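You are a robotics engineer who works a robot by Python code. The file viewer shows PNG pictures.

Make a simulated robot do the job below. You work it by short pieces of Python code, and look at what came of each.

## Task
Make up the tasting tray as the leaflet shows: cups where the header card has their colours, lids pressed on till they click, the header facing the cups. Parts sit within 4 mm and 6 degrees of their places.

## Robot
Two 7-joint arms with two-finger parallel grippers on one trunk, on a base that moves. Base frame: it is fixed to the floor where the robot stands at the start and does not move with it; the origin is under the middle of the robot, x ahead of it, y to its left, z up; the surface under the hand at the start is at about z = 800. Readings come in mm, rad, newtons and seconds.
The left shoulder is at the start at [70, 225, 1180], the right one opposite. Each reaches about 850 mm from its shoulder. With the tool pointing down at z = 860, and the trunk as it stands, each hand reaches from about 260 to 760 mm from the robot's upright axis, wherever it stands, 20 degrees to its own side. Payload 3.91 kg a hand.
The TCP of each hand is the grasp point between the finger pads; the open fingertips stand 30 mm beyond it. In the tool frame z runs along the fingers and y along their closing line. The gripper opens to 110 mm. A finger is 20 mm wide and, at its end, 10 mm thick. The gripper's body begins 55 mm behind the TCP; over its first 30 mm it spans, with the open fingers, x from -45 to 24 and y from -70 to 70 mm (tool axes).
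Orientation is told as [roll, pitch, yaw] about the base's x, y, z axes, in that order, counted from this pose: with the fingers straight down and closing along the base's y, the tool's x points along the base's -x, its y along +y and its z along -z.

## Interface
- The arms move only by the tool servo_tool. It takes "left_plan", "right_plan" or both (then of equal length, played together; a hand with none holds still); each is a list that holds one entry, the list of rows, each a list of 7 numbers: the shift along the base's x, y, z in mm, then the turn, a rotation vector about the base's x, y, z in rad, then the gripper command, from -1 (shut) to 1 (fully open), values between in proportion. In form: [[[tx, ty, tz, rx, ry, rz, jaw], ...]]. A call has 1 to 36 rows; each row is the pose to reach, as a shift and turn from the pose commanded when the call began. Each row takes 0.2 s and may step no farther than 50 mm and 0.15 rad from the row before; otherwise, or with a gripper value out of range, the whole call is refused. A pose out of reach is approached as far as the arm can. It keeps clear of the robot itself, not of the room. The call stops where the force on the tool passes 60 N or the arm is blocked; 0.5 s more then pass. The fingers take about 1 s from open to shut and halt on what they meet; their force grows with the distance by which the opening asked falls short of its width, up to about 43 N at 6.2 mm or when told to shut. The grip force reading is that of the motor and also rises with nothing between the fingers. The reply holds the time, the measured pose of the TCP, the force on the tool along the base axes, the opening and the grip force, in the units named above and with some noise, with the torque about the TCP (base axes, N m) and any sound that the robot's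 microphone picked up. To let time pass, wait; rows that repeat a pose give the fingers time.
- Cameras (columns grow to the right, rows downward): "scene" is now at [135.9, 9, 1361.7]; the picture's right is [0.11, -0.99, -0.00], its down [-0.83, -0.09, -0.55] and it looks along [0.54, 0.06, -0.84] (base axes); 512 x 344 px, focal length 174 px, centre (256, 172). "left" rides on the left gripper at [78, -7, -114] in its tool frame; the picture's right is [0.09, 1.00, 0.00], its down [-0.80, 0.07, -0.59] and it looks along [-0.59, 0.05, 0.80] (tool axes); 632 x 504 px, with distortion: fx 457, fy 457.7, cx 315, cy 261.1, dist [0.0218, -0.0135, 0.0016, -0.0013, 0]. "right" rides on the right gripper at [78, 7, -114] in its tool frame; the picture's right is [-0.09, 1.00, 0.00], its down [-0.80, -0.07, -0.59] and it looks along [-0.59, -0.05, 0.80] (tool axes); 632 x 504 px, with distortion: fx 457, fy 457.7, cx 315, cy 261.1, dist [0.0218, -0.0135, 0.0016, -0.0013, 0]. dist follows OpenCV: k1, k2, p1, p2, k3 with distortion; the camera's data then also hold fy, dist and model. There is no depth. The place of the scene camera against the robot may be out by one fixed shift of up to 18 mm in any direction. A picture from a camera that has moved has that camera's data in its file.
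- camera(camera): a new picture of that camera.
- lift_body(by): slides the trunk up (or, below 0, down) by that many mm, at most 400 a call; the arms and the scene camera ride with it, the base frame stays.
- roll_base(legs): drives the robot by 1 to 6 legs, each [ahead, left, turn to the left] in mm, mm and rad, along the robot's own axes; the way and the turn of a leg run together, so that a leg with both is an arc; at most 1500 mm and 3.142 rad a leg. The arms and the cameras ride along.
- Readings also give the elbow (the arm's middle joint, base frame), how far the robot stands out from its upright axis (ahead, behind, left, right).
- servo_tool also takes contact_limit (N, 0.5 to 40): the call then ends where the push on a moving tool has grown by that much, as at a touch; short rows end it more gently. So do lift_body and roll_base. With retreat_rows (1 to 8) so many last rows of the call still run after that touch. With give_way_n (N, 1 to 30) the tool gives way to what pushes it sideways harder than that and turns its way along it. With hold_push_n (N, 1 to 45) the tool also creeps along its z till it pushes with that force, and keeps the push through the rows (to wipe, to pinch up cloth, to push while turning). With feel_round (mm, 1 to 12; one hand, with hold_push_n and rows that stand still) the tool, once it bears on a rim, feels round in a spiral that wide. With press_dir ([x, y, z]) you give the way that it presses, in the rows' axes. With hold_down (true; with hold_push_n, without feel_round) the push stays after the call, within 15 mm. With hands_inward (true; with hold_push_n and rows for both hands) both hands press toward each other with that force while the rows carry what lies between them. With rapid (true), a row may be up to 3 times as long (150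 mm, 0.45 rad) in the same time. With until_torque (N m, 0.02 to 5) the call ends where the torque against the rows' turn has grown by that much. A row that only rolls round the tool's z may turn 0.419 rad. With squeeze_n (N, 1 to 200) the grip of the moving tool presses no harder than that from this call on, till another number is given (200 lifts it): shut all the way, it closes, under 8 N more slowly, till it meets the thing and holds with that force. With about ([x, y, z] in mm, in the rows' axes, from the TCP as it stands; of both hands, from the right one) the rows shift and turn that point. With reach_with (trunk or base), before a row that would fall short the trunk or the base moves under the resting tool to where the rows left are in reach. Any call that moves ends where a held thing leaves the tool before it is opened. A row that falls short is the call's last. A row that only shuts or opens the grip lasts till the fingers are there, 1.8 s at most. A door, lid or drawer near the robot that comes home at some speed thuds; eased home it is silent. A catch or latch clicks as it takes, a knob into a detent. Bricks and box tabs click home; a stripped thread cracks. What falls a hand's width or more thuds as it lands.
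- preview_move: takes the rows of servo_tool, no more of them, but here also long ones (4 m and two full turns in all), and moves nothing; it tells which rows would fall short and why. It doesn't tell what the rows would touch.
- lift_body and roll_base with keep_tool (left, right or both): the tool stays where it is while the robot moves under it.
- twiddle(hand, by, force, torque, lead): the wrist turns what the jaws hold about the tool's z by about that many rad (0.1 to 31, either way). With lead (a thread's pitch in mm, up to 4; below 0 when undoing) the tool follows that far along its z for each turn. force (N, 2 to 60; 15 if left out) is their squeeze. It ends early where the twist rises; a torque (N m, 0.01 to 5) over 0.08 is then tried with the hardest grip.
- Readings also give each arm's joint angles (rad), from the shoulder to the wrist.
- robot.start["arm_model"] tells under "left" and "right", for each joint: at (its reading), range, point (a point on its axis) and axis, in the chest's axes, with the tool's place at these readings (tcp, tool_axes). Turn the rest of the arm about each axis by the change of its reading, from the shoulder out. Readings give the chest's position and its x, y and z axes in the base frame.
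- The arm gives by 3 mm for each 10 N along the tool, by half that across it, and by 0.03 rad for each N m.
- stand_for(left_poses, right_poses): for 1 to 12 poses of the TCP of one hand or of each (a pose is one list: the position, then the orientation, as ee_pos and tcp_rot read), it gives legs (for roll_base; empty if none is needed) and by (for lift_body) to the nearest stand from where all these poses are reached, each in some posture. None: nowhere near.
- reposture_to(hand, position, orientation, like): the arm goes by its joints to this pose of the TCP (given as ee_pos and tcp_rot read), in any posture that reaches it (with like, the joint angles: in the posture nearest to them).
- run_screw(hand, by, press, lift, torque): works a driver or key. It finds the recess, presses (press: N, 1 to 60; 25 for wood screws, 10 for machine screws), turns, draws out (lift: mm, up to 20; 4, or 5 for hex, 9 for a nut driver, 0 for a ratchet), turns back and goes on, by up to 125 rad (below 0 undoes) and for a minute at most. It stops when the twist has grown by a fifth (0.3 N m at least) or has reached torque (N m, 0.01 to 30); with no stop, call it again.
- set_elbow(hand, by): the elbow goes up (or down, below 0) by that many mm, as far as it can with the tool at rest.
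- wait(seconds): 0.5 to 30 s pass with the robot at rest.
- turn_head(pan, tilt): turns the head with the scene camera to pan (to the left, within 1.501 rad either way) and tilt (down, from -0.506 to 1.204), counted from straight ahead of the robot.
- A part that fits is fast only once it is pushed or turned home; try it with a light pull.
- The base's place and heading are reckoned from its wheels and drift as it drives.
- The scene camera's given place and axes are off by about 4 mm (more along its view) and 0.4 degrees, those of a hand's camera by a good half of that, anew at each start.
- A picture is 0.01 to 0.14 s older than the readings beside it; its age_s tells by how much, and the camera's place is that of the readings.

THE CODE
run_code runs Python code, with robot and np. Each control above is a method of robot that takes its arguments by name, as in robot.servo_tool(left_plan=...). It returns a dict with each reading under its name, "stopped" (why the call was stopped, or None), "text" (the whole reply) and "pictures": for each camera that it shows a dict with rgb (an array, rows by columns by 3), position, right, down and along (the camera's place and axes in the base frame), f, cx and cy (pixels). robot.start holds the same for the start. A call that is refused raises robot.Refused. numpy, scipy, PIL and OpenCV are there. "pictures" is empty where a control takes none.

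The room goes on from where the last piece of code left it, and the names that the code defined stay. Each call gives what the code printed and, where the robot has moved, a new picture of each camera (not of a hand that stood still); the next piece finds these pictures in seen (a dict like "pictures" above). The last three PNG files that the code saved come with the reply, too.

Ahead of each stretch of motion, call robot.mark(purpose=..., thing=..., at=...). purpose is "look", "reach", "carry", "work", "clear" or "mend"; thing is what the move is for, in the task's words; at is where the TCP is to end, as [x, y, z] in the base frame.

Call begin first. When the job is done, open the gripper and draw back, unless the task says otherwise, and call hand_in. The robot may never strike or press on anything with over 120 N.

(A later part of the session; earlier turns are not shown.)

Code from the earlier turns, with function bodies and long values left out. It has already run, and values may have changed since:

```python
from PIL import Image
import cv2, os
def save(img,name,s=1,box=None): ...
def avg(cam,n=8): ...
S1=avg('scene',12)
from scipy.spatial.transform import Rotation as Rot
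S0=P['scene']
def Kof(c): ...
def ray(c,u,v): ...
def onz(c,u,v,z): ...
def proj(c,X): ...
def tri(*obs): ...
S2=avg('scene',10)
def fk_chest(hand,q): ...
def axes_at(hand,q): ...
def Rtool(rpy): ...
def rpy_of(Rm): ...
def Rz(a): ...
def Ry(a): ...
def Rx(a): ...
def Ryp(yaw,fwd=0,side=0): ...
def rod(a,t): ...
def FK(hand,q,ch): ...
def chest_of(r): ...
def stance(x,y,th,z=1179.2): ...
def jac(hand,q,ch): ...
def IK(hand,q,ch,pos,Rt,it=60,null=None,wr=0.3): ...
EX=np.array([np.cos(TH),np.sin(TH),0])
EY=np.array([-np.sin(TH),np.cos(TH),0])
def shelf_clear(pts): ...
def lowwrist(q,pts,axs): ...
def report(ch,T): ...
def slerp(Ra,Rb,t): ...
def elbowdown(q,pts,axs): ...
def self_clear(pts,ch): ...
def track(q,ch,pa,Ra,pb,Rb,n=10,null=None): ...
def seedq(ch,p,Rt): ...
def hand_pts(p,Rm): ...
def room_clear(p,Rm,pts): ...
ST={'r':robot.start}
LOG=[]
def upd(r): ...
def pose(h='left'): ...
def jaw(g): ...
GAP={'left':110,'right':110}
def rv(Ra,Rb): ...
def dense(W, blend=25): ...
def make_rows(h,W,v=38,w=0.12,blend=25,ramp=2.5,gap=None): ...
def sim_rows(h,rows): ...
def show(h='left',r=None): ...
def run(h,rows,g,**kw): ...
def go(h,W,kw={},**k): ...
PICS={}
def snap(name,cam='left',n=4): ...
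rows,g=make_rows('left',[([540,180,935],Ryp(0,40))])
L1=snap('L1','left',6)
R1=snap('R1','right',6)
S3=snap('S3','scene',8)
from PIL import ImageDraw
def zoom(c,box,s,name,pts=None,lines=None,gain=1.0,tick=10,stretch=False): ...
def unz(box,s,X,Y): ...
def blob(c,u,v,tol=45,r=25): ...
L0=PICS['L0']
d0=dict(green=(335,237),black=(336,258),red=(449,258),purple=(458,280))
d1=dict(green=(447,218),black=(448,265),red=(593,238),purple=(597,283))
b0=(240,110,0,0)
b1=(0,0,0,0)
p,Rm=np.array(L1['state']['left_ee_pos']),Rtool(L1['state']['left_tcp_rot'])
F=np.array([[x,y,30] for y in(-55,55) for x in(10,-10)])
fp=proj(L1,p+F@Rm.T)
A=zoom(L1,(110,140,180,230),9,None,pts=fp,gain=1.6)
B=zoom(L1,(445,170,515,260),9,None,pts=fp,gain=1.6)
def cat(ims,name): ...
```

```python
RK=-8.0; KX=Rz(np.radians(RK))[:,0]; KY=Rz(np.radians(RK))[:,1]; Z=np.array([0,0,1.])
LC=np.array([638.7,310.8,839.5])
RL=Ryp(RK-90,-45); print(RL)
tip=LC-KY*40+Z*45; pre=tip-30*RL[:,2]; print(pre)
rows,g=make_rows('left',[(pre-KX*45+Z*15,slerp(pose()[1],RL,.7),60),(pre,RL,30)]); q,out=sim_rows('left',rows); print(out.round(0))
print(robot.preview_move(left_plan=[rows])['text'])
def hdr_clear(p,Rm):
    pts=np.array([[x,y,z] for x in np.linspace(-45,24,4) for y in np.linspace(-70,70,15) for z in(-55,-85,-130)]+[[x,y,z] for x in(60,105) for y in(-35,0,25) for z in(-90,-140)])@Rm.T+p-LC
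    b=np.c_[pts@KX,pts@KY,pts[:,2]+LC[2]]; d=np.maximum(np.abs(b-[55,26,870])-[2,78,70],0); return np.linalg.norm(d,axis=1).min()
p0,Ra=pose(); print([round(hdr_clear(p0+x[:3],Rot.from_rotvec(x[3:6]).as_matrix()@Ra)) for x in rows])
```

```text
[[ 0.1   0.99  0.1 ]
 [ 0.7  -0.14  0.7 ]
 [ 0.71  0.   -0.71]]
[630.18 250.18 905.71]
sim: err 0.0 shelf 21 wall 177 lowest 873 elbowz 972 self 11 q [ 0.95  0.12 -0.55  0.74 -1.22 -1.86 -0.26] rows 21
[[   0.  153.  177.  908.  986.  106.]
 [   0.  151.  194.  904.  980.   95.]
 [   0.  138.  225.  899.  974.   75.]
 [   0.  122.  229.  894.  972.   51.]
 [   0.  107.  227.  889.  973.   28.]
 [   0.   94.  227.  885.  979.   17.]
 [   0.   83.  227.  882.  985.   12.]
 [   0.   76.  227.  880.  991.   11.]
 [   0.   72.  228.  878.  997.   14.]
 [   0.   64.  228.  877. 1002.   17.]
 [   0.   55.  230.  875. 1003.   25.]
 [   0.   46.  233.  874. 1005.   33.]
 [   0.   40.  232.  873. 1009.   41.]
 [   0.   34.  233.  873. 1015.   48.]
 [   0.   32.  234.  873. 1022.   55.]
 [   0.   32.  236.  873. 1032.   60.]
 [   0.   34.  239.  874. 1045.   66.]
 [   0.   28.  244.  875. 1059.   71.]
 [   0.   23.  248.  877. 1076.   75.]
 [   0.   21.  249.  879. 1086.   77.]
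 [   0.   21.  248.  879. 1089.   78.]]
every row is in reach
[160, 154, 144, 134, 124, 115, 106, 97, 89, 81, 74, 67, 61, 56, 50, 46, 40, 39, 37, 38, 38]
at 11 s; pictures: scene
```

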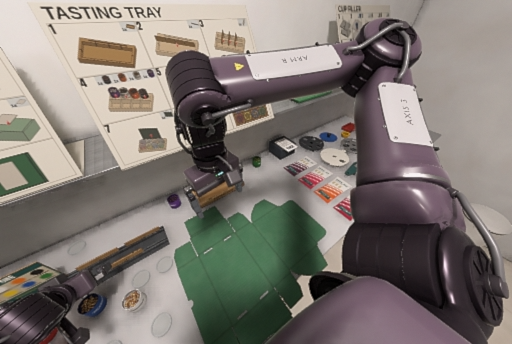

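```python
from scipy.optimize import least_squares
W={'green':(687.29,273.82,870.46),'black':(687.67,273.94,902.27),'red':(702.42,383.59,871.01),'purple':(702.7,383.68,902.73),'head':(686.2,251.2,939.3),'lend':(624.8,202.2,838.8)}
bs1=(60,260); bs0=(120,90)
o1={'green':(528,242),'black':(519,196),'red':(324,246),'purple':(313,201),'head':(551,137),'lend':(638,381)}
o0={'green':(691,257),'black':(678,206),'red':(492,224),'purple':(470,172),'head':(706,141),'lend':(826,403)}
OBS=[(S1,W[k],unz(bs1,6,*o1[k])) for k in o1]+[(S0,W[k],unz(bs0,8,*o0[k])) for k in o0]
def shifted(c,d,rr=(0,0,0)):
    M=np.array([c['right'],c['down'],c['along']]); M=Rot.from_rotvec(rr).as_matrix()@M
    return dict(c,position=np.array(c['position'])+d,right=M[0],down=M[1],along=M[2])
f=lambda x:np.r_[np.concatenate([proj(shifted(c,x[:3],x[3:]),X)[0]-uv for c,X,uv in OBS]),x[:3]/10*.4,x[3:]/.005*.4]
s=least_squares(f,np.zeros(6)); print(s.x[:3],np.degrees(s.x[3:]),f(np.zeros(6)).round(1),f(s.x).round(1)); SX=s.x
sc=lambda c:shifted(c,SX[:3],SX[3:])
b3=(40,0)
print('leaf BL',tri((sc(S0),901/3-.33,182/3-.33),(sc(S1),*unz((195,190),12,574,506)),(sc(S2),*unz((0,60),8,842,695)),(sc(S3),*unz(b3,7,572,1188))))
print('mail BR',tri((sc(S0),812/3-.33,150/3-.33),(sc(S1),*unz((195,190),12,262,418)),(sc(S2),*unz((0,60),8,484,724))))
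print('mail BL',tri((sc(S0),360/3-.33,107/3-.33),(sc(S1),*unz((40,205),10,250,228))))
for xe in (595,600,605,610):
    out=[]
    for c,uv in ((S1,unz((195,190),12,450,442)),(S1,unz((195,190),12,450,482)),(S2,unz((0,60),8,600,716)),(S2,unz((0,60),8,600,762)),(S1,unz((40,205),10,150,243)),(S1,unz((40,205),10,150,283))):
        c=sc(c); d=ray(c,*uv); X=c['position']+d*(xe-c['position']@EX)/(d@EX); out.append(X[2])
    print(xe,np.round(out))
```

```text
[13.81  1.74 -8.78] [-0.08 -0.06 -0.2 ] [ 1.6 -2.3  1.7 -2.1  2.9 -2.7  2.9 -2.7  1.8 -1.7  0.4 -2.4  1.8 -1.3  1.5 -1.3  2.3 -1.6  2.4 -1.5  1.4 -0.5 -0.3 -1.9  0.   0.   0.   0.   0.   0. ] [ 0.   0.3  0.   0.2  0.4  0.   0.2 -0.2  0.2  0.4 -0.7  0.9  0.4 -0.3  0.1 -0.4  0.5 -0.7  0.4 -0.6 -0.   0.3 -1.2 -0.6  0.6  0.1 -0.4 -0.1 -0.1 -0.3]
leaf BL (array([ 592.73,  -41.32, 1157.45]), [array([-0.6,  0. ]), array([0.1, 0.1]), array([-0.2, -0.8]), array([0.5, 0.4])])
mail BR (array([ 638.23,   29.57, 1158.21]), [array([-0.4, -0. ]), array([0.1, 0.3]), array([ 0.1, -0.5])])
mail BL (array([ 713.18,  469.99, 1146.49]), [array([0.4, 0.1]), array([-0.4, -0. ])])
595 [1173. 1164. 1167. 1156. 1177. 1165.]
600 [1170. 1160. 1165. 1153. 1174. 1162.]
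605 [1167. 1157. 1163. 1151. 1171. 1159.]
610 [1164. 1154. 1160. 1148. 1168. 1156.]
at 11 s; pictures: none, as the robot has not moved
```

```python
def sdist(c):
    out=1e9
    for xe,z0 in ((612,1142),)+(((588,1153),) if c@EY<80 else ()):
        dx=xe-c@EX; dz=z0-c[2]; out=min(out,np.hypot(dx,dz) if dx>0 and dz>0 else max(dx,dz))
    return out
def shelf_clear(pts):
    S=[(pts[1]+(pts[3]-pts[1])*t,58) for t in np.linspace(.3,1,5)]+[(pts[3]+(pts[4]-pts[3])*t,45) for t in np.linspace(0,1,8)]+[(pts[4],55),(pts[5],48)]
    return min(sdist(c)-r for c,r in S)
def room_clear(p,Rm,pts):
    H=hand_pts(p,Rm)
    return min(min(sdist(c) for c in H),shelf_clear(pts)), min(600-(H@EY).max(),600-(pts@EY).max()-58), H[:,2].min()
robot.mark(purpose="reach", thing="long divider", at=[float(x) for x in pre])
mid=pre-KX*28+Z*5
rows,g=make_rows('left',[(mid,RL,30)],w=0.135); q,out=sim_rows('left',rows); print(out[:,1].round(0))
r=run('left',rows,g)
print(FK('left',np.array(r['left_joint angles']),chest_of(r))[2])
L2=snap('L2')
```

```text
sim: err 0.0 shelf 43 wall 178 lowest 871 elbowz 972 self 9 q [ 0.75  0.16 -0.44  1.07 -1.05 -2.01 -0.48] rows 19
[161. 159. 143. 125. 108.  93.  82.  75.  72.  66.  57.  50.  45.  43.  44.  47.  53.  54.  54.]
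left t 17.4 pos [604.3, 253.4, 911.4] rpy [ -0.5  44.9 -98.3] F [-0.3, -0.6, 0.7] M [0.02, -0.01, -0.02] gap 30.1 0.0 stop None
   q [ 0.72  0.29 -0.68  1.22 -0.42 -1.93 -0.96] elbow [273.2, 298.9, 1041.7] J5z 1058 shelf 58 chest [4.5, -0.6, 1249.3]
   !! ["left joints allow a turn about the tool's z of: [2.618, -0.524]"]
[[  69.7   154.5  1249.59]
 [  69.71  224.5  1249.61]
 [ 126.84  250.09 1184.95]
 [ 274.25  297.8  1041.88]
 [ 531.73  174.98 1057.61]
 [ 582.01  120.19 1047.56]
 [ 587.25  158.64 1008.58]]
at 17 s; pictures: scene, left
```

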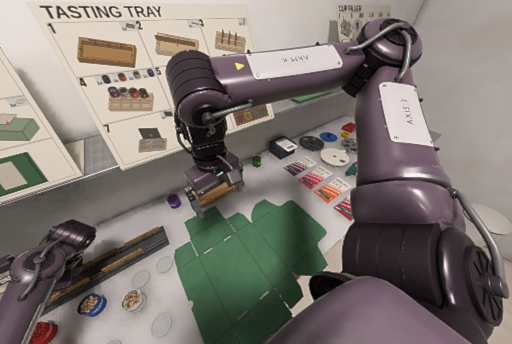

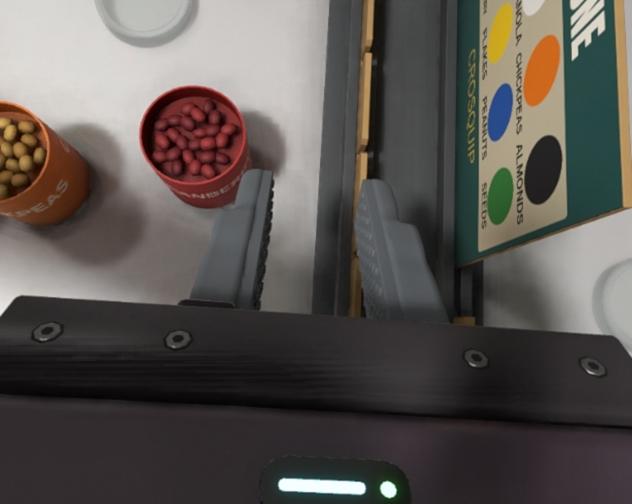

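```python
cs=[robot.camera(camera='left') for i in range(5)]
print(cs[0]['text']); 
for c in cs: 
    c=c['pictures']['left']; print(c['position'],np.array(c['along'])*1000,np.array(c['right'])*1000)
for k in('L0','L1','L2'):
    c=PICS[k]; s=c['state']; p=np.array(s['left_ee_pos']);Rm=Rtool(s['left_tcp_rot'])
    print(k,Rm.T@(c['position']-p),(np.array([c['right'],c['down'],c['along']])@Rm*1000).round(1).tolist())
zoom(L2,(330,0,632,290),4,'a.png',tick=20,gain=1.2)
zoom(L2,(230,150,430,260),7,'b.png',tick=10,gain=1.4)
```

```text
taken
[ 595.2  228.4 1047.6] [  65.9  140.9 -987.8] [995.7 -74.4  55.9]
[ 595.2  228.4 1047.6] [  65.9  140.9 -987.8] [995.7 -74.4  55.9]
[ 595.2  228.4 1047.6] [  65.9  140.9 -987.8] [995.7 -74.4  55.9]
[ 595.2  228.4 1047.6] [  65.9  140.9 -987.8] [995.7 -74.4  55.9]
[ 595.2  228.4 1047.6] [  65.9  140.9 -987.8] [995.7 -74.4  55.9]
L0 [  77.11   -7.66 -114.73] [[87.9, 996.1, -0.0], [-801.0, 70.7, -594.4], [-592.2, 52.3, 804.1]]
L1 [  75.05   -8.5  -113.09] [[87.1, 996.2, -1.8], [-800.6, 68.8, -595.2], [-592.9, 53.3, 803.5]]
L2 [  77.61   -6.31 -114.87] [[89.4, 996.0, 2.1], [-801.5, 73.2, -593.4], [-591.2, 51.3, 804.8]]
at 17 s; pictures: a.png, b.png
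```

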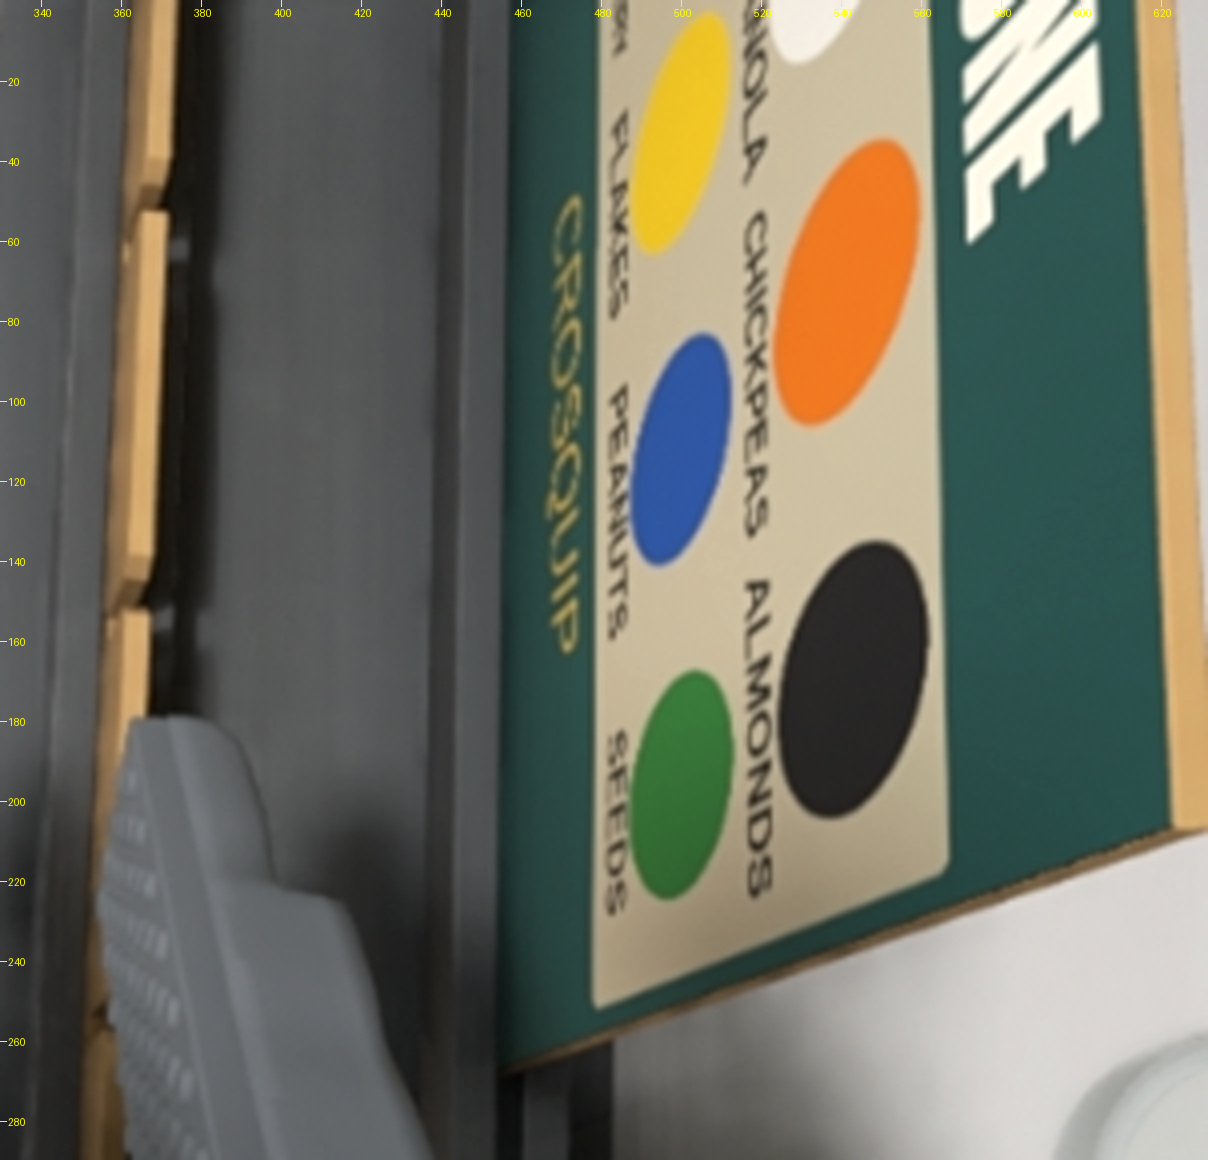

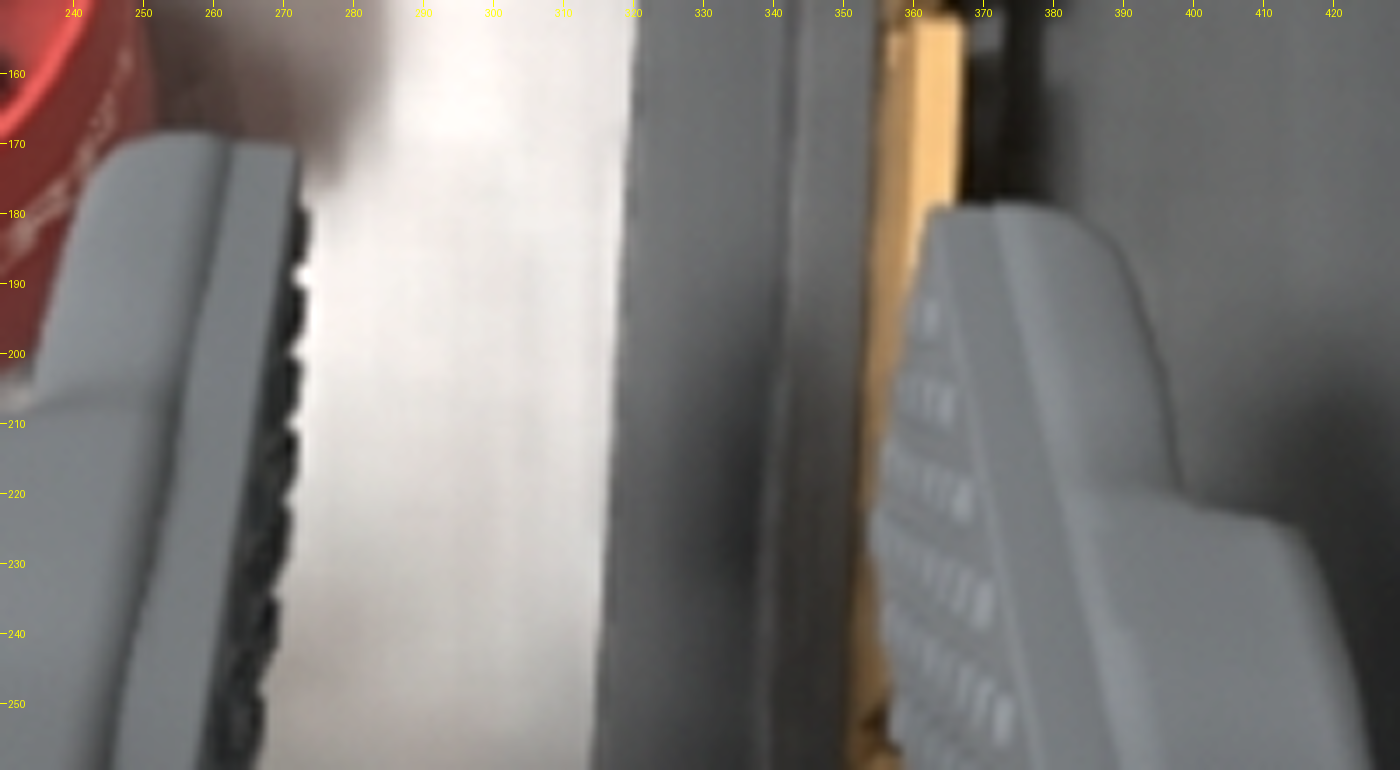

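```python
from scipy.ndimage import map_coordinates, gaussian_filter
MOUNT={'left':(np.array([77.6,-7,-114.4]),Rot.from_matrix(np.array([[.088,.996,0],[-.801,.0707,-.594],[-.592,.0523,.804]])).as_matrix()),
       'right':(np.array([77.6,7,-114.4]),Rot.from_matrix(np.array([[-.088,.996,0],[-.801,-.0707,-.594],[-.592,-.0523,.804]])).as_matrix())}
CAL={'left':np.zeros(6),'right':np.zeros(6)}
def axesM(c): return np.array([c['right'],c['down'],c['along']],float)
def toolof(c):
    t,M=MOUNT[c['cam']]; Rm=Rot.from_matrix(axesM(c).T@M).as_matrix(); return np.array(c['position'])-Rm@t,Rm
def cal(c,x=None,dp=None):
    if c.get('cam','scene')=='scene': return sc(c)
    x=CAL[c['cam']] if x is None else x; p,Rm=toolof(c); t,M=MOUNT[c['cam']]
    if dp is not None: p=p+dp[:3]; Rm=Rot.from_rotvec(dp[3:]/1000).as_matrix()@Rm
    A=M@Rot.from_rotvec(x[3:6]/1000).as_matrix().T@Rm.T
    return dict(c,position=p+Rm@(t+x[:3]),right=A[0],down=A[1],along=A[2])
def smooth(c,sg=0.7):
    key='sm%.1f'%sg
    if key not in c: c[key]=gaussian_filter(c['rgb'].astype(float),(sg,sg,0))
    return c[key]
def samp(img,P): return np.stack([map_coordinates(img[...,k],[P[...,1],P[...,0]],order=1,mode='nearest') for k in range(3)],-1)
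def edges(c,uv,n,rng=4,thr=4,sign=0,wv=None):
    ts=np.arange(-rng-.5,rng+.51,.25); img=smooth(c); tg=np.c_[-n[:,1],n[:,0]]
    S=np.mean([samp(img,uv[:,None]+n[:,None]*ts[None,:,None]+k*tg[:,None]) for k in(-1,0,1)],0); G=S[:,4:]-S[:,:-4]; tt=ts[2:-2]
    if wv is not None: g=np.maximum(G@np.array(wv,float),0)
    else:
        g=np.linalg.norm(G,axis=2)
        if sign: g=g*(np.sign(G.sum(2))==sign)
    j=g.argmax(1); i=np.arange(len(j)); ok=(j>0)&(j<len(tt)-1)&(g[i,j]>thr)&(uv[:,0]>2)&(uv[:,0]<img.shape[1]-3)&(uv[:,1]>2)&(uv[:,1]<img.shape[0]-3)
    jj=np.clip(j,2,len(tt)-3); a,b,d=g[i,jj-2],g[i,jj],g[i,jj+2]; off=np.clip(.5*(a-d)/np.minimum(a-2*b+d,-1e-6),-1,1)*.5
    return uv+n*(tt[jj]+off)[:,None],ok
def normals(c,X):
    uv=proj(c,X); t=np.gradient(uv,axis=0); t/=np.linalg.norm(t,axis=1)[:,None]+1e-9; return uv,np.c_[t[:,1],-t[:,0]]
def gmask(c,uv):
    # True where the gripper hides the picture
    if c.get('cam','scene')=='scene': return np.zeros(len(uv),bool)
    if 'mask' not in c:
        h=c['cam']; g=c['state'][h+'_finger_gap']/2; p,Rm=toolof(c); cc=cal(c); m=np.zeros((504,632),np.uint8)
        for s in(-1,1):
            for B in ([[x,s*y,z] for x in(-11,11) for y in(g-1.5,g+11.5) for z in(31,-55)],[[x,s*y,z] for x in(-11,11) for y in(g,g+18) for z in(8,-55)]):
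                cv2.fillConvexPoly(m,cv2.convexHull(proj(cc,p+np.array(B)@Rm.T).astype(np.int32)),1)
        cv2.fillConvexPoly(m,np.array([[0,285],[632,330],[632,504],[0,504]] if h=='left' else [[0,324],[632,286],[632,504],[0,504]],np.int32),1); c['mask']=m
    return c['mask'][np.clip(uv[:,1],0,503).astype(int),np.clip(uv[:,0],0,631).astype(int)]>0
def circ(C,r,A=np.array([1.,0,0]),B=np.array([0,1.,0]),a0=0,a1=360,n=48):
    t=np.radians(np.linspace(a0,a1,n)); return np.array(C)+r*(np.cos(t)[:,None]*A+np.sin(t)[:,None]*B)
def seg(a,b,n=20): return np.linspace(np.array(a,float),np.array(b,float),n)
def fit(model,x0,prior=None,rngs=(5,3,2),verbose=True,fs=0.5):
    # model(x) -> list of (camera, curve, edge options)
    x=np.array(x0,float)
    for rng in rngs:
        E=[]
        for c,X,o in model(x):
            uv,n=normals(c,X); o=dict(o); usemask=o.pop('mask',True); rr=min(rng,o.pop('maxr',99)); e,ok=edges(c.get('src',c),uv,n,rr,**o)
            if usemask: ok&=~gmask(c.get('src',c),uv)
            E.append((e,n,ok))
        def res(x):
            R=[((proj(c,X)-e)*n).sum(1)[ok] for (c,X,o),(e,n,ok) in zip(model(x),E)]
            return np.concatenate(R+([prior(x)] if prior else []))
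        s=least_squares(res,x,loss='soft_l1',f_scale=fs,x_scale='jac',max_nfev=30); x=s.x
    R=[((proj(c,X)-e)*n).sum(1)[ok] for (c,X,o),(e,n,ok) in zip(model(x),E)]
    if verbose: print('n',[len(r) for r in R],'\nrms',np.array([np.sqrt((r**2).mean()) if len(r) else 0 for r in R]))
    return x
def C_(c,x=None,dp=None):
    d=cal(c,x,dp); d['src']=c; return d
def hdr_frame(x):
    Rm=Rz(np.radians(x[3]))@Ry(np.radians(x[4]))@Rx(np.radians(x[5])); return x[:3],Rm[:,0],Rm[:,1],Rm[:,2]
def model1(x):
    o,ex,ey,ez=hdr_frame(x[6:12]); py,pz,r=x[12:15]; out=[]
    dx,dyaw,dz,dlean,th=x[15:20]; A=Rz(np.radians(dyaw)); top=LC+KX*dx+Z*dz
    for k,c in enumerate((L0,L1,L2)):
        cc=C_(c,x[:6])
        for i in range(4):
            for j in range(2):
                if i==2 and j==1: continue
                out.append((cc,circ(o+ey*py*(i-1.5)+ez*pz*(j-.5),r,ey,ez,n=24),dict(thr=12)))
        for a,b in((-105,-62),(-46,-8),(8,46),(62,100)):
            out.append((cc,seg(top+A[:,0]*th/2+A[:,1]*a,top+A[:,0]*th/2+A[:,1]*b,10),dict(thr=12,maxr=3)))
            if k==2: out.append((cc,seg(top-A[:,0]*th/2+A[:,1]*a,top-A[:,0]*th/2+A[:,1]*b,10),dict(thr=4,maxr=2)))
    return out
x0=np.r_[np.zeros(6),695,328.7,886.6,-7.8,0,0,36.9,31.8,12,-1.5,-8,0,0,3]
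X1=fit(model1,x0,prior=lambda x:np.r_[x[:3]/2.5,x[3:6]/4,x[18],(x[19]-3)*3],rngs=(7,4,2,2)); print(X1)
zoom(L2,(330,0,632,290),4,'a.png',tick=20,gain=1.2,lines=[proj(c,X) for c,X,o in model1(X1) if c['src'] is L2])
```

```text
n [24, 24, 24, 21, 21, 24, 22, 10, 10, 10, 6, 16, 24, 0, 0, 0, 24, 9, 10, 10, 10, 1, 24, 24, 24, 24, 23, 0, 0, 0, 3, 1, 1, 10, 10, 5, 5] 
rms [0.24 0.27 0.25 0.69 0.72 0.24 0.56 0.07 0.08 0.11 0.12 0.1  0.12 0.   0.   0.   0.13 0.09 0.29 0.1  0.23 0.37 0.18 0.23 0.14 0.21 0.46 0.   0.   0.   0.58 0.07 0.06
 0.13 0.21 0.12 0.24]
[  2.58  -1.22  -6.13  -2.5    2.89  -3.22 694.41 331.28 887.08  -7.55   0.16   0.21  37.58  32.47  11.92  -1.2   -7.67  -0.73   0.     3.1 ]
at 17 s; pictures: a.png
```

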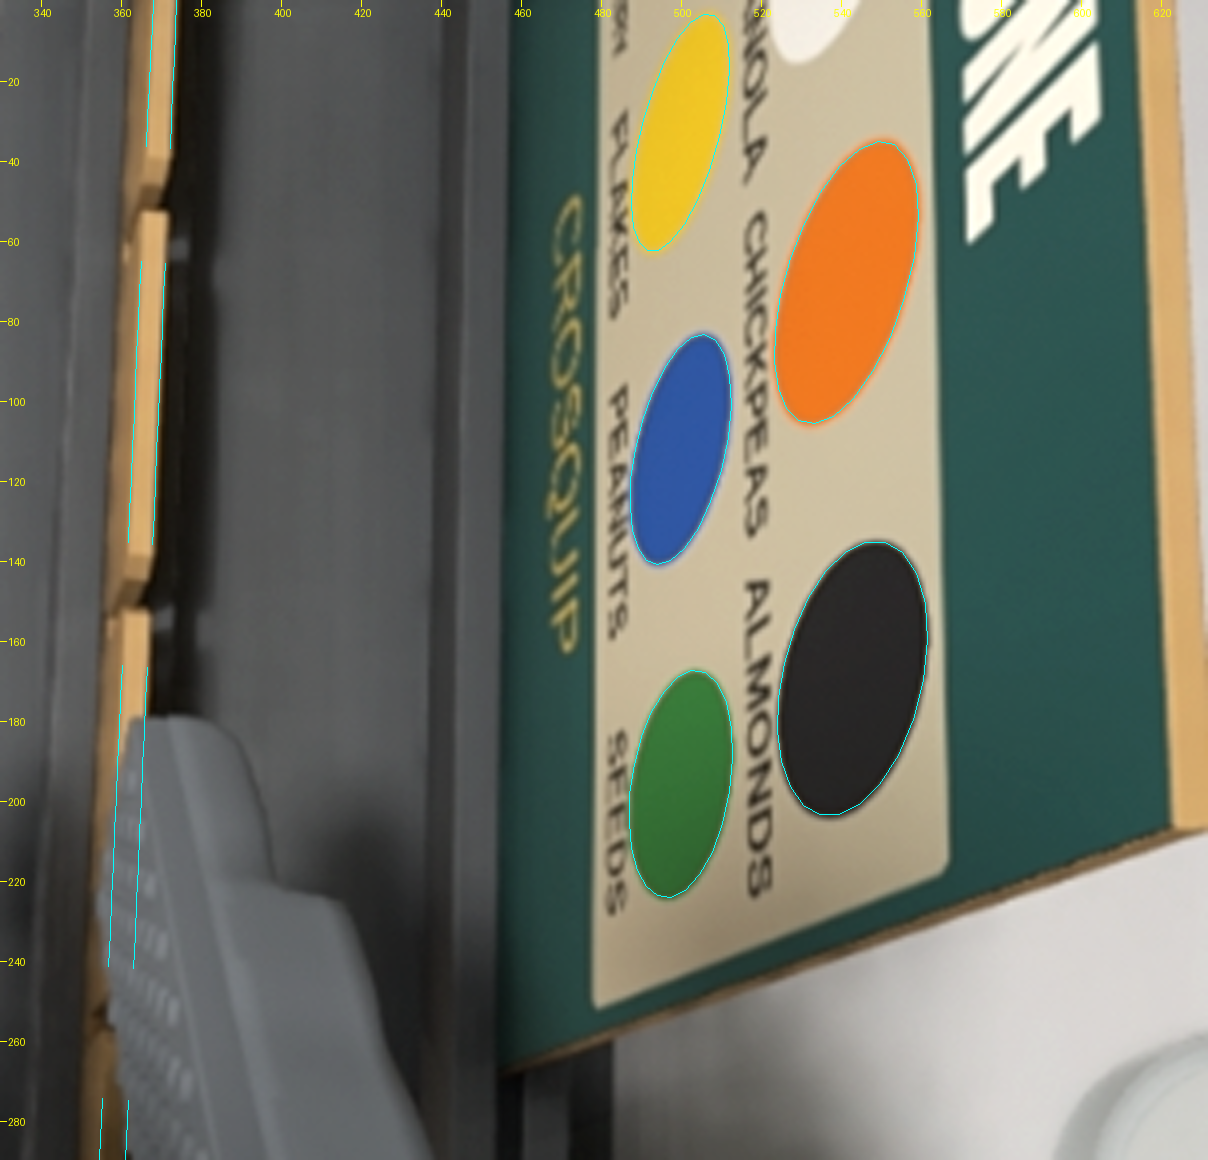

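```python
FOBS=[(L1,-55,1,(155.2,161)),(L1,-55,-1,(161.5,209.5)),(L1,55,1,(473,188.5)),(L1,55,-1,(457.8,233.5)),(L2,-15,1,(272,170.5)),(L2,15,1,(362.5,179)),(L2,15,-1,(354,223))]
def fres(xc,f):
    # f: x offset, y offset, tip z, half width, extra half gap
    o=[]
    for c,y,s,uv in FOBS:
        p,Rm=toolof(c); o.append(proj(cal(c,xc),p+Rm@[f[0]+s*f[3],f[1]+y+np.sign(y)*f[4],f[2]])[0]-uv)
    return np.concatenate(o)
for xc in (np.zeros(6),X1[:6]):
    s=least_squares(lambda f:fres(xc,f),[0,0,30,10,0]); print(s.x,s.fun)
X2=fit(lambda x:model1(x),np.r_[X1,0,0,30,9.3,0],prior=lambda x:np.r_[x[:3]/2.5,x[3:6]/4,x[18],(x[19]-3)*3,fres(x[:6],x[20:])*2,x[20]*5,x[21]*5,(x[22]-30)*2],rngs=(2,2)); print(X2)
```

```text
[-2.71  0.02 32.79  9.52  0.89] [ 0.05  0.58 -0.05  0.17 -0.16 -1.02  0.44 -1.3  -0.13  0.69 -0.55 -0.47  0.46  1.32]
[ 0.33 -0.53 26.85  9.5   0.89] [ 0.09  0.28 -0.23 -0.08 -0.25 -0.73  0.29 -1.11  0.06  0.62 -0.4  -0.37  0.47  1.37]
n [24, 24, 24, 21, 22, 24, 22, 10, 10, 10, 7, 16, 24, 0, 0, 0, 24, 9, 10, 10, 10, 1, 24, 24, 24, 23, 23, 0, 0, 0, 3, 1, 1, 10, 10, 5, 5] 
rms [0.25 0.31 0.26 0.68 0.63 0.26 0.58 0.08 0.07 0.11 0.15 0.12 0.15 0.   0.   0.   0.21 0.14 0.22 0.09 0.19 0.27 0.19 0.24 0.11 0.23 0.49 0.   0.   0.   0.54 0.1  0.1
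 0.1  0.2  0.12 0.21]
[  3.05  -0.78  -5.23  -1.4    0.02  -5.87 694.86 332.01 886.47  -7.4    0.06   0.1   37.58  32.52  11.93  -0.74  -7.49  -1.41   0.     3.1    0.    -0.    28.04   9.63
   1.06]
at 17 s; pictures: none, as the robot has not moved
```

```python
CAL['left']=X2[:6].copy(); LC=LC+KX*X2[15]+Z*X2[17]; RK=-7.5; KX=Rz(np.radians(RK))[:,0]; KY=Rz(np.radians(RK))[:,1]
def onplane(c,u,v,o,n):
    d=ray(c,u,v); return c['position']+d*((o-c['position'])@n)/(d@n)
def rk(X): return np.array([(X-LC)@KX,(X-LC)@KY,X[2]])
c1=cal(L1); c2=cal(L2); c0=cal(L0)
print('slot2 mouth',rk(onz(c2,364,138.5,LC[2])),rk(onz(c2,363.5,152,LC[2])),'slot3',rk(onz(c2,369,39,LC[2])),rk(onz(c2,368,52.5,LC[2])))
LC=LC+KY*(rk(onz(c2,364,145,LC[2]))[1]); print(LC)
for n,uv in dict(rail=(861,200),endtop=(860,272),s1bot=(1099,252),s2bot=(1299,290),s3bot=(1485,325),shA_l=(695,243),shA_r=(116,143),shA_slot=(429,128),shA_rail=(700,168)).items():
    print(n,rk(onplane(c1,*unz(b1,2.4,*uv),LC-KX*1.5,KX)))
o,ex,ey,ez=hdr_frame(X2[6:12]); print('hdr',rk(o),rk(onplane(c2,622.5,207,o,ex)),rk(onplane(c1,*unz(b1,2.4,1477,432),o,ex)),rk(onplane(c1,*unz(b1,2.4,1000,350),o,ex)))
for n,uv in dict(shB_l=(909,393),shB_r=(485,326),shB_slot=(709,310),shC_l=(394,313),shC_slot=(155,218)).items():
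    print(n,rk(onplane(c1,*unz(b1,2.4,*uv),o,ex)))
def cupmodel(cs,x,a0=0,a1=360,**o): return [(C_(c),circ(x[:3],x[3],a0=a0,a1=a1),o) for c in cs]
xr=fit(lambda x:cupmodel([L0,L2,L1],x,thr=8),[559,322,838,24],rngs=(8,4,2,2)); print('red',xr)
A=zoom(L0,(360,35,450,130),7,None,lines=[proj(c0,circ(xr[:3],xr[3]))]);B=zoom(L2,(130,75,260,215),6,None,lines=[proj(c2,circ(xr[:3],xr[3])),proj(c2,circ([*xr[:2],800],xr[3]))]); cat([A,B],'a.png')
```

```text
slot2 mouth [ -0.31   6.92 838.09] [ -0.25  -0.15 838.09] slot3 [ -0.08  61.01 838.09] [ -0.28  53.45 838.09]
[638.42 314.39 838.09]
rail [  -1.5  -113.83  819.8 ]
endtop [  -1.5  -113.34  838.18]
s1bot [ -1.5  -54.21 821.95]
s2bot [ -1.5   -0.21 822.39]
s3bot [ -1.5   53.65 822.71]
shA_l [  -1.5  -151.22  838.11]
shA_r [  -1.5  -267.81  838.46]
shA_slot [  -1.5  -209.74  821.99]
shA_rail [  -1.5  -151.46  819.31]
hdr [ 53.66  24.83 886.47] [ 53.85 -55.43 940.75] [ 53.45 104.61 821.83] [ 53.72 -55.   820.03]
shB_l [ 53.78 -82.05 837.71]
shB_r [  53.98 -198.17  837.1 ]
shB_slot [  53.86 -140.06  822.2 ]
shC_l [  54.02 -220.85  837.39]
shC_slot [  54.1  -279.83  821.75]
n [46, 40, 14] 
rms [0.55 0.94 0.7 ]
red [556.3  319.97 847.83  23.57]
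at 17 s; pictures: a.png
```

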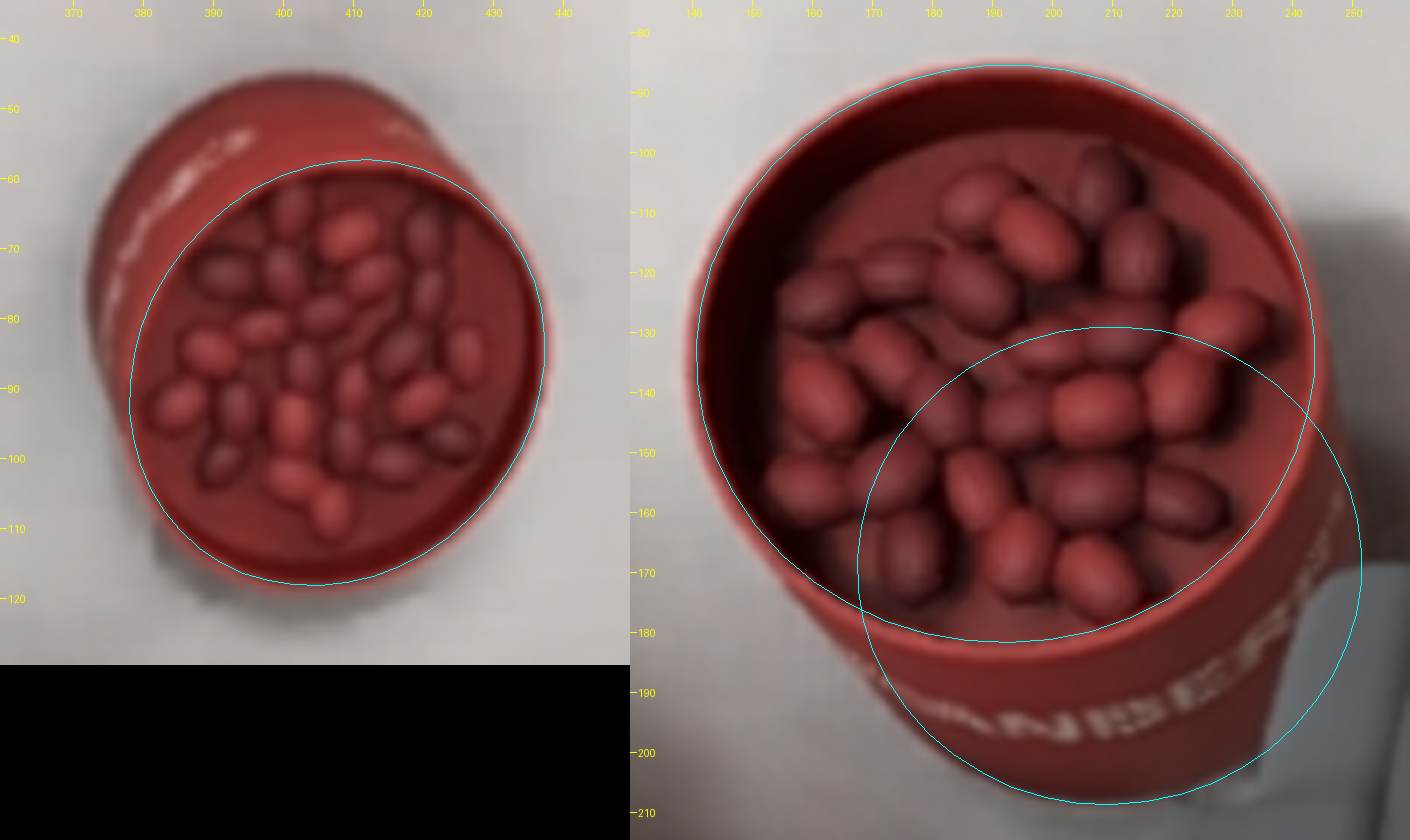

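```python
CUR={}
def refresh(h='left'):
    c=robot.camera(camera=h)['pictures'][h]; c['cam']=h; CUR[h]=toolof(c); return CUR[h]
def pose(h='left'): return refresh(h)
def perr(p,Rm,h='left'):
    a,Ra=pose(h); r=ST['r']; print('   err',a-p,'rot mrad',rv(Rm,Ra)*1000,'| reading-cam',np.array(r[h+'_ee_pos'])-a,rv(Ra,Rtool(r[h+'_tcp_rot']))*1000)
RL=Ryp(RK-90,-45); tip=LC-KY*22; tip[2]=831.5; gp=tip-29*RL[:,2]; print(gp)
robot.mark(purpose="reach", thing="long divider", at=[float(x) for x in gp])
rows,g=make_rows('left',[(gp+Z*38-KY*6,RL,22),(gp,RL,18)],v=20,blend=15); q,out=sim_rows('left',rows)
p0,Ra=pose(); print([round(hdr_clear(p0+x[:3],Rot.from_rotvec(x[3:6]).as_matrix()@Ra)) for x in rows])
r=run('left',rows,g); perr(gp,RL); L3=snap('L3')
zoom(L3,(200,0,460,320),3.5,'a.png',tick=20,gain=1.4,lines=[proj(cal(L3),seg(LC+KX*s-KY*110,LC+KX*s+KY*110)) for s in(-1.5,1.5)])
```

```text
[632.87 272.25 852.01]
sim: err 0.0 shelf 59 wall 214 lowest 825 elbowz 1043 self 86 q [ 0.82  0.26 -0.81  0.91 -0.38 -1.7  -0.91] rows 7
[43, 36, 25, 17, 15, 13, 13]
left t 19.6 pos [630.9, 270.5, 851.6] rpy [ -0.1  45.  -98.1] F [0.1, 0.0, -0.3] M [-0.02, 0.0, -0.02] gap 18.0 0.1 stop None
   q [ 0.81  0.26 -0.81  0.92 -0.38 -1.7  -0.91] elbow [292.6, 289.2, 1058.1] J5z 1013 shelf 98 chest [4.6, -0.6, 1249.3]
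   !! ["left joints allow a turn about the tool's z of: [2.967, -0.698]"]
   err [-2.02 -0.71 -1.44] rot mrad [ 2.32  2.46 -6.2 ] | reading-cam [ 0.04 -1.04  1.03] [-2.53 -1.   -2.69]
at 20 s; pictures: scene, left, a.png
```

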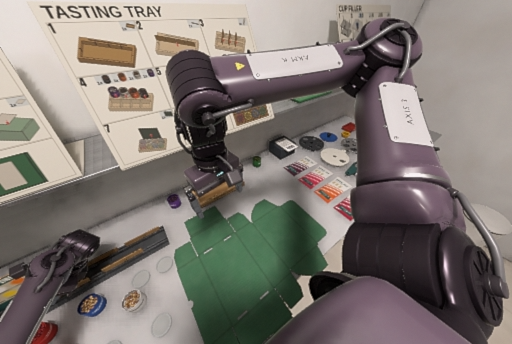

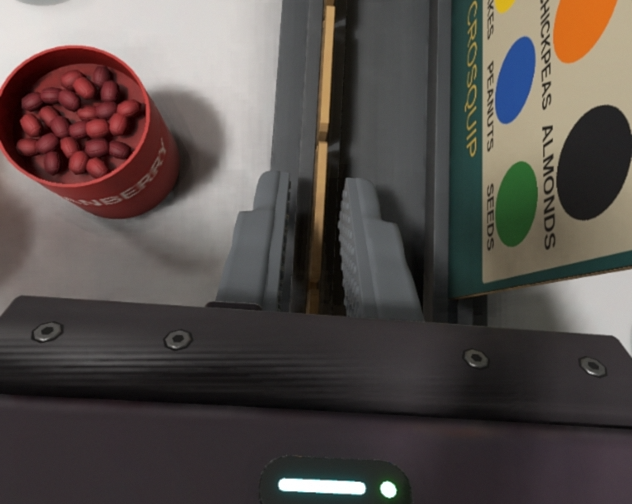

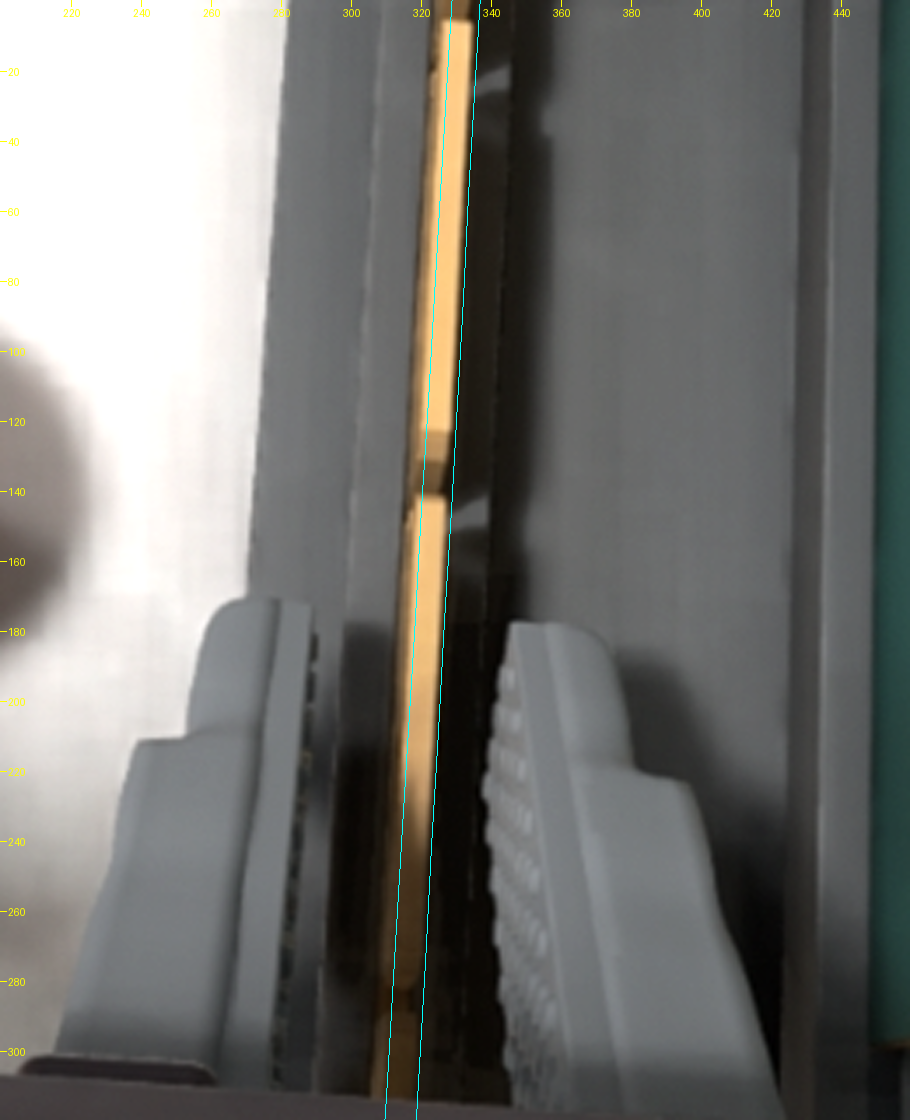

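```python
d=KX*1.3
r=run('left',[[*d,0,0,.004,jaw(9)],[*d,0,0,.004,-1],[*d,0,0,.004,-1],[*d,0,0,.004,-1]],0); perr(gp,RL); L4=snap('L4')
robot.mark(purpose="carry", thing="long divider", at=[700,-335,860])
p,Rm=pose()
r=go('left',[(p+Z*54,Rm)],v=14); perr(gp+Z*54,RL); L5=snap('L5')
```

```text
left t 20.7 pos [632.4, 273.0, 851.3] rpy [  0.1  44.9 -97.2] F [-0.4, -0.3, -0.6] M [-0.04, -0.01, 0.01] gap 1.4 43.3 stop None
   q [ 0.82  0.26 -0.81  0.91 -0.38 -1.7  -0.91] elbow [294.8, 288.2, 1059.1] J5z 1013 shelf 97 chest [4.7, -0.6, 1249.3]
   !! ["left joints allow a turn about the tool's z of: [2.967, -0.698]"]
   err [-0.75 -0.63 -0.22] rot mrad [-2.23 -0.52  3.22] | reading-cam [ 0.27  1.38 -0.49] [0.75 0.   0.77]
left t 22.4 pos [632.3, 273.1, 907.5] rpy [  0.2  44.8 -97.3] F [0.1, -0.4, 0.7] M [-0.01, -0.02, 0.0] gap 1.4 42.9 stop None
   q [ 0.81  0.28 -0.7   1.06 -0.43 -1.83 -0.95] elbow [289.9, 294.9, 1059.0] J5z 1059 shelf 53 chest [4.6, -0.6, 1249.3]
   !! ["left joints allow a turn about the tool's z of: [2.967, -0.524]"]
   err [-0.35 -0.8  -0.14] rot mrad [-3.43 -1.14  2.58] | reading-cam [-0.23  1.65  1.64] [-0.21 -0.53 -2.  ]
at 22 s; pictures: scene, left
```

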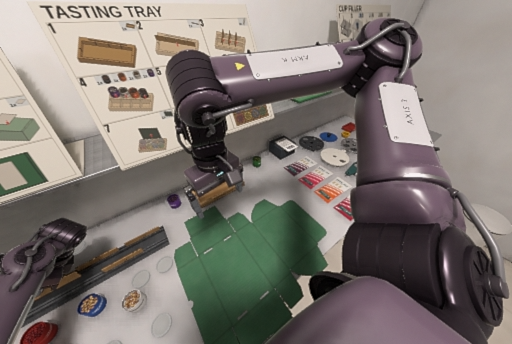

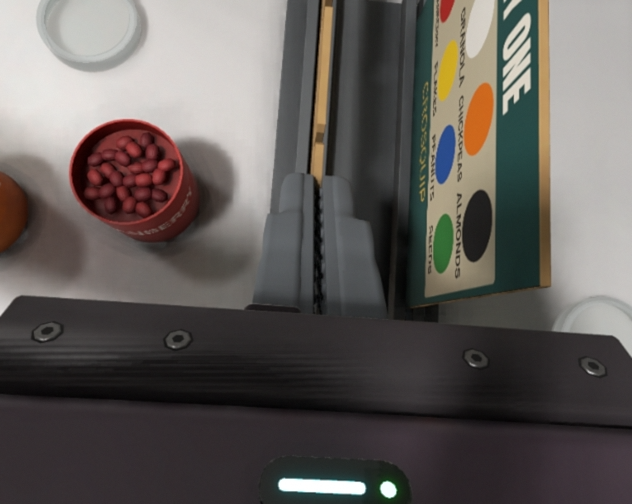

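```python
p,Rm=pose()
rows,g=make_rows('left',[(p-KX*40+Z*12,Rm),([525,290,925],Ryp(-80,-45))],v=30); sim_rows('left',rows)
r=run('left',rows,g); L6=snap('L6')
robot.mark(purpose="look", thing="floor on the way to the tray", at=[525,290,925])
r=upd(robot.turn_head(pan=-1.45,tilt=1.05)); S4=snap('S4','scene',4)
save(S4['rgb'],'a.png',3)
```

```text
sim: err 69.0 shelf 53 wall 159 lowest 866 elbowz 1027 self 90 q [ 0.54  0.51 -0.71  1.49  0.1  -2.01 -1.15] rows 7
left t 23.7 pos [570.6, 279.2, 919.3] rpy [  0.5  45.1 -91. ] F [-1.0, 0.1, 0.2] M [-0.02, -0.01, -0.01] gap 1.4 42.9 stop None
   q [ 0.66  0.41 -0.74  1.38 -0.08 -2.02 -1.15] elbow [255.7, 332.7, 1036.8] J5z 1051 shelf 63 chest [5.3, -1.0, 1249.2]
   !! ['left hand out of reach, approached as far as the arm can: row 4 (row 4: joint 6 at its end (1 is at the shoulder); short by 5.0 mm and 0.017 rad)', "left joints allow a turn about the tool's z of: [1.92, -0.524]"]
at 25 s; pictures: scene, left, a.png
```

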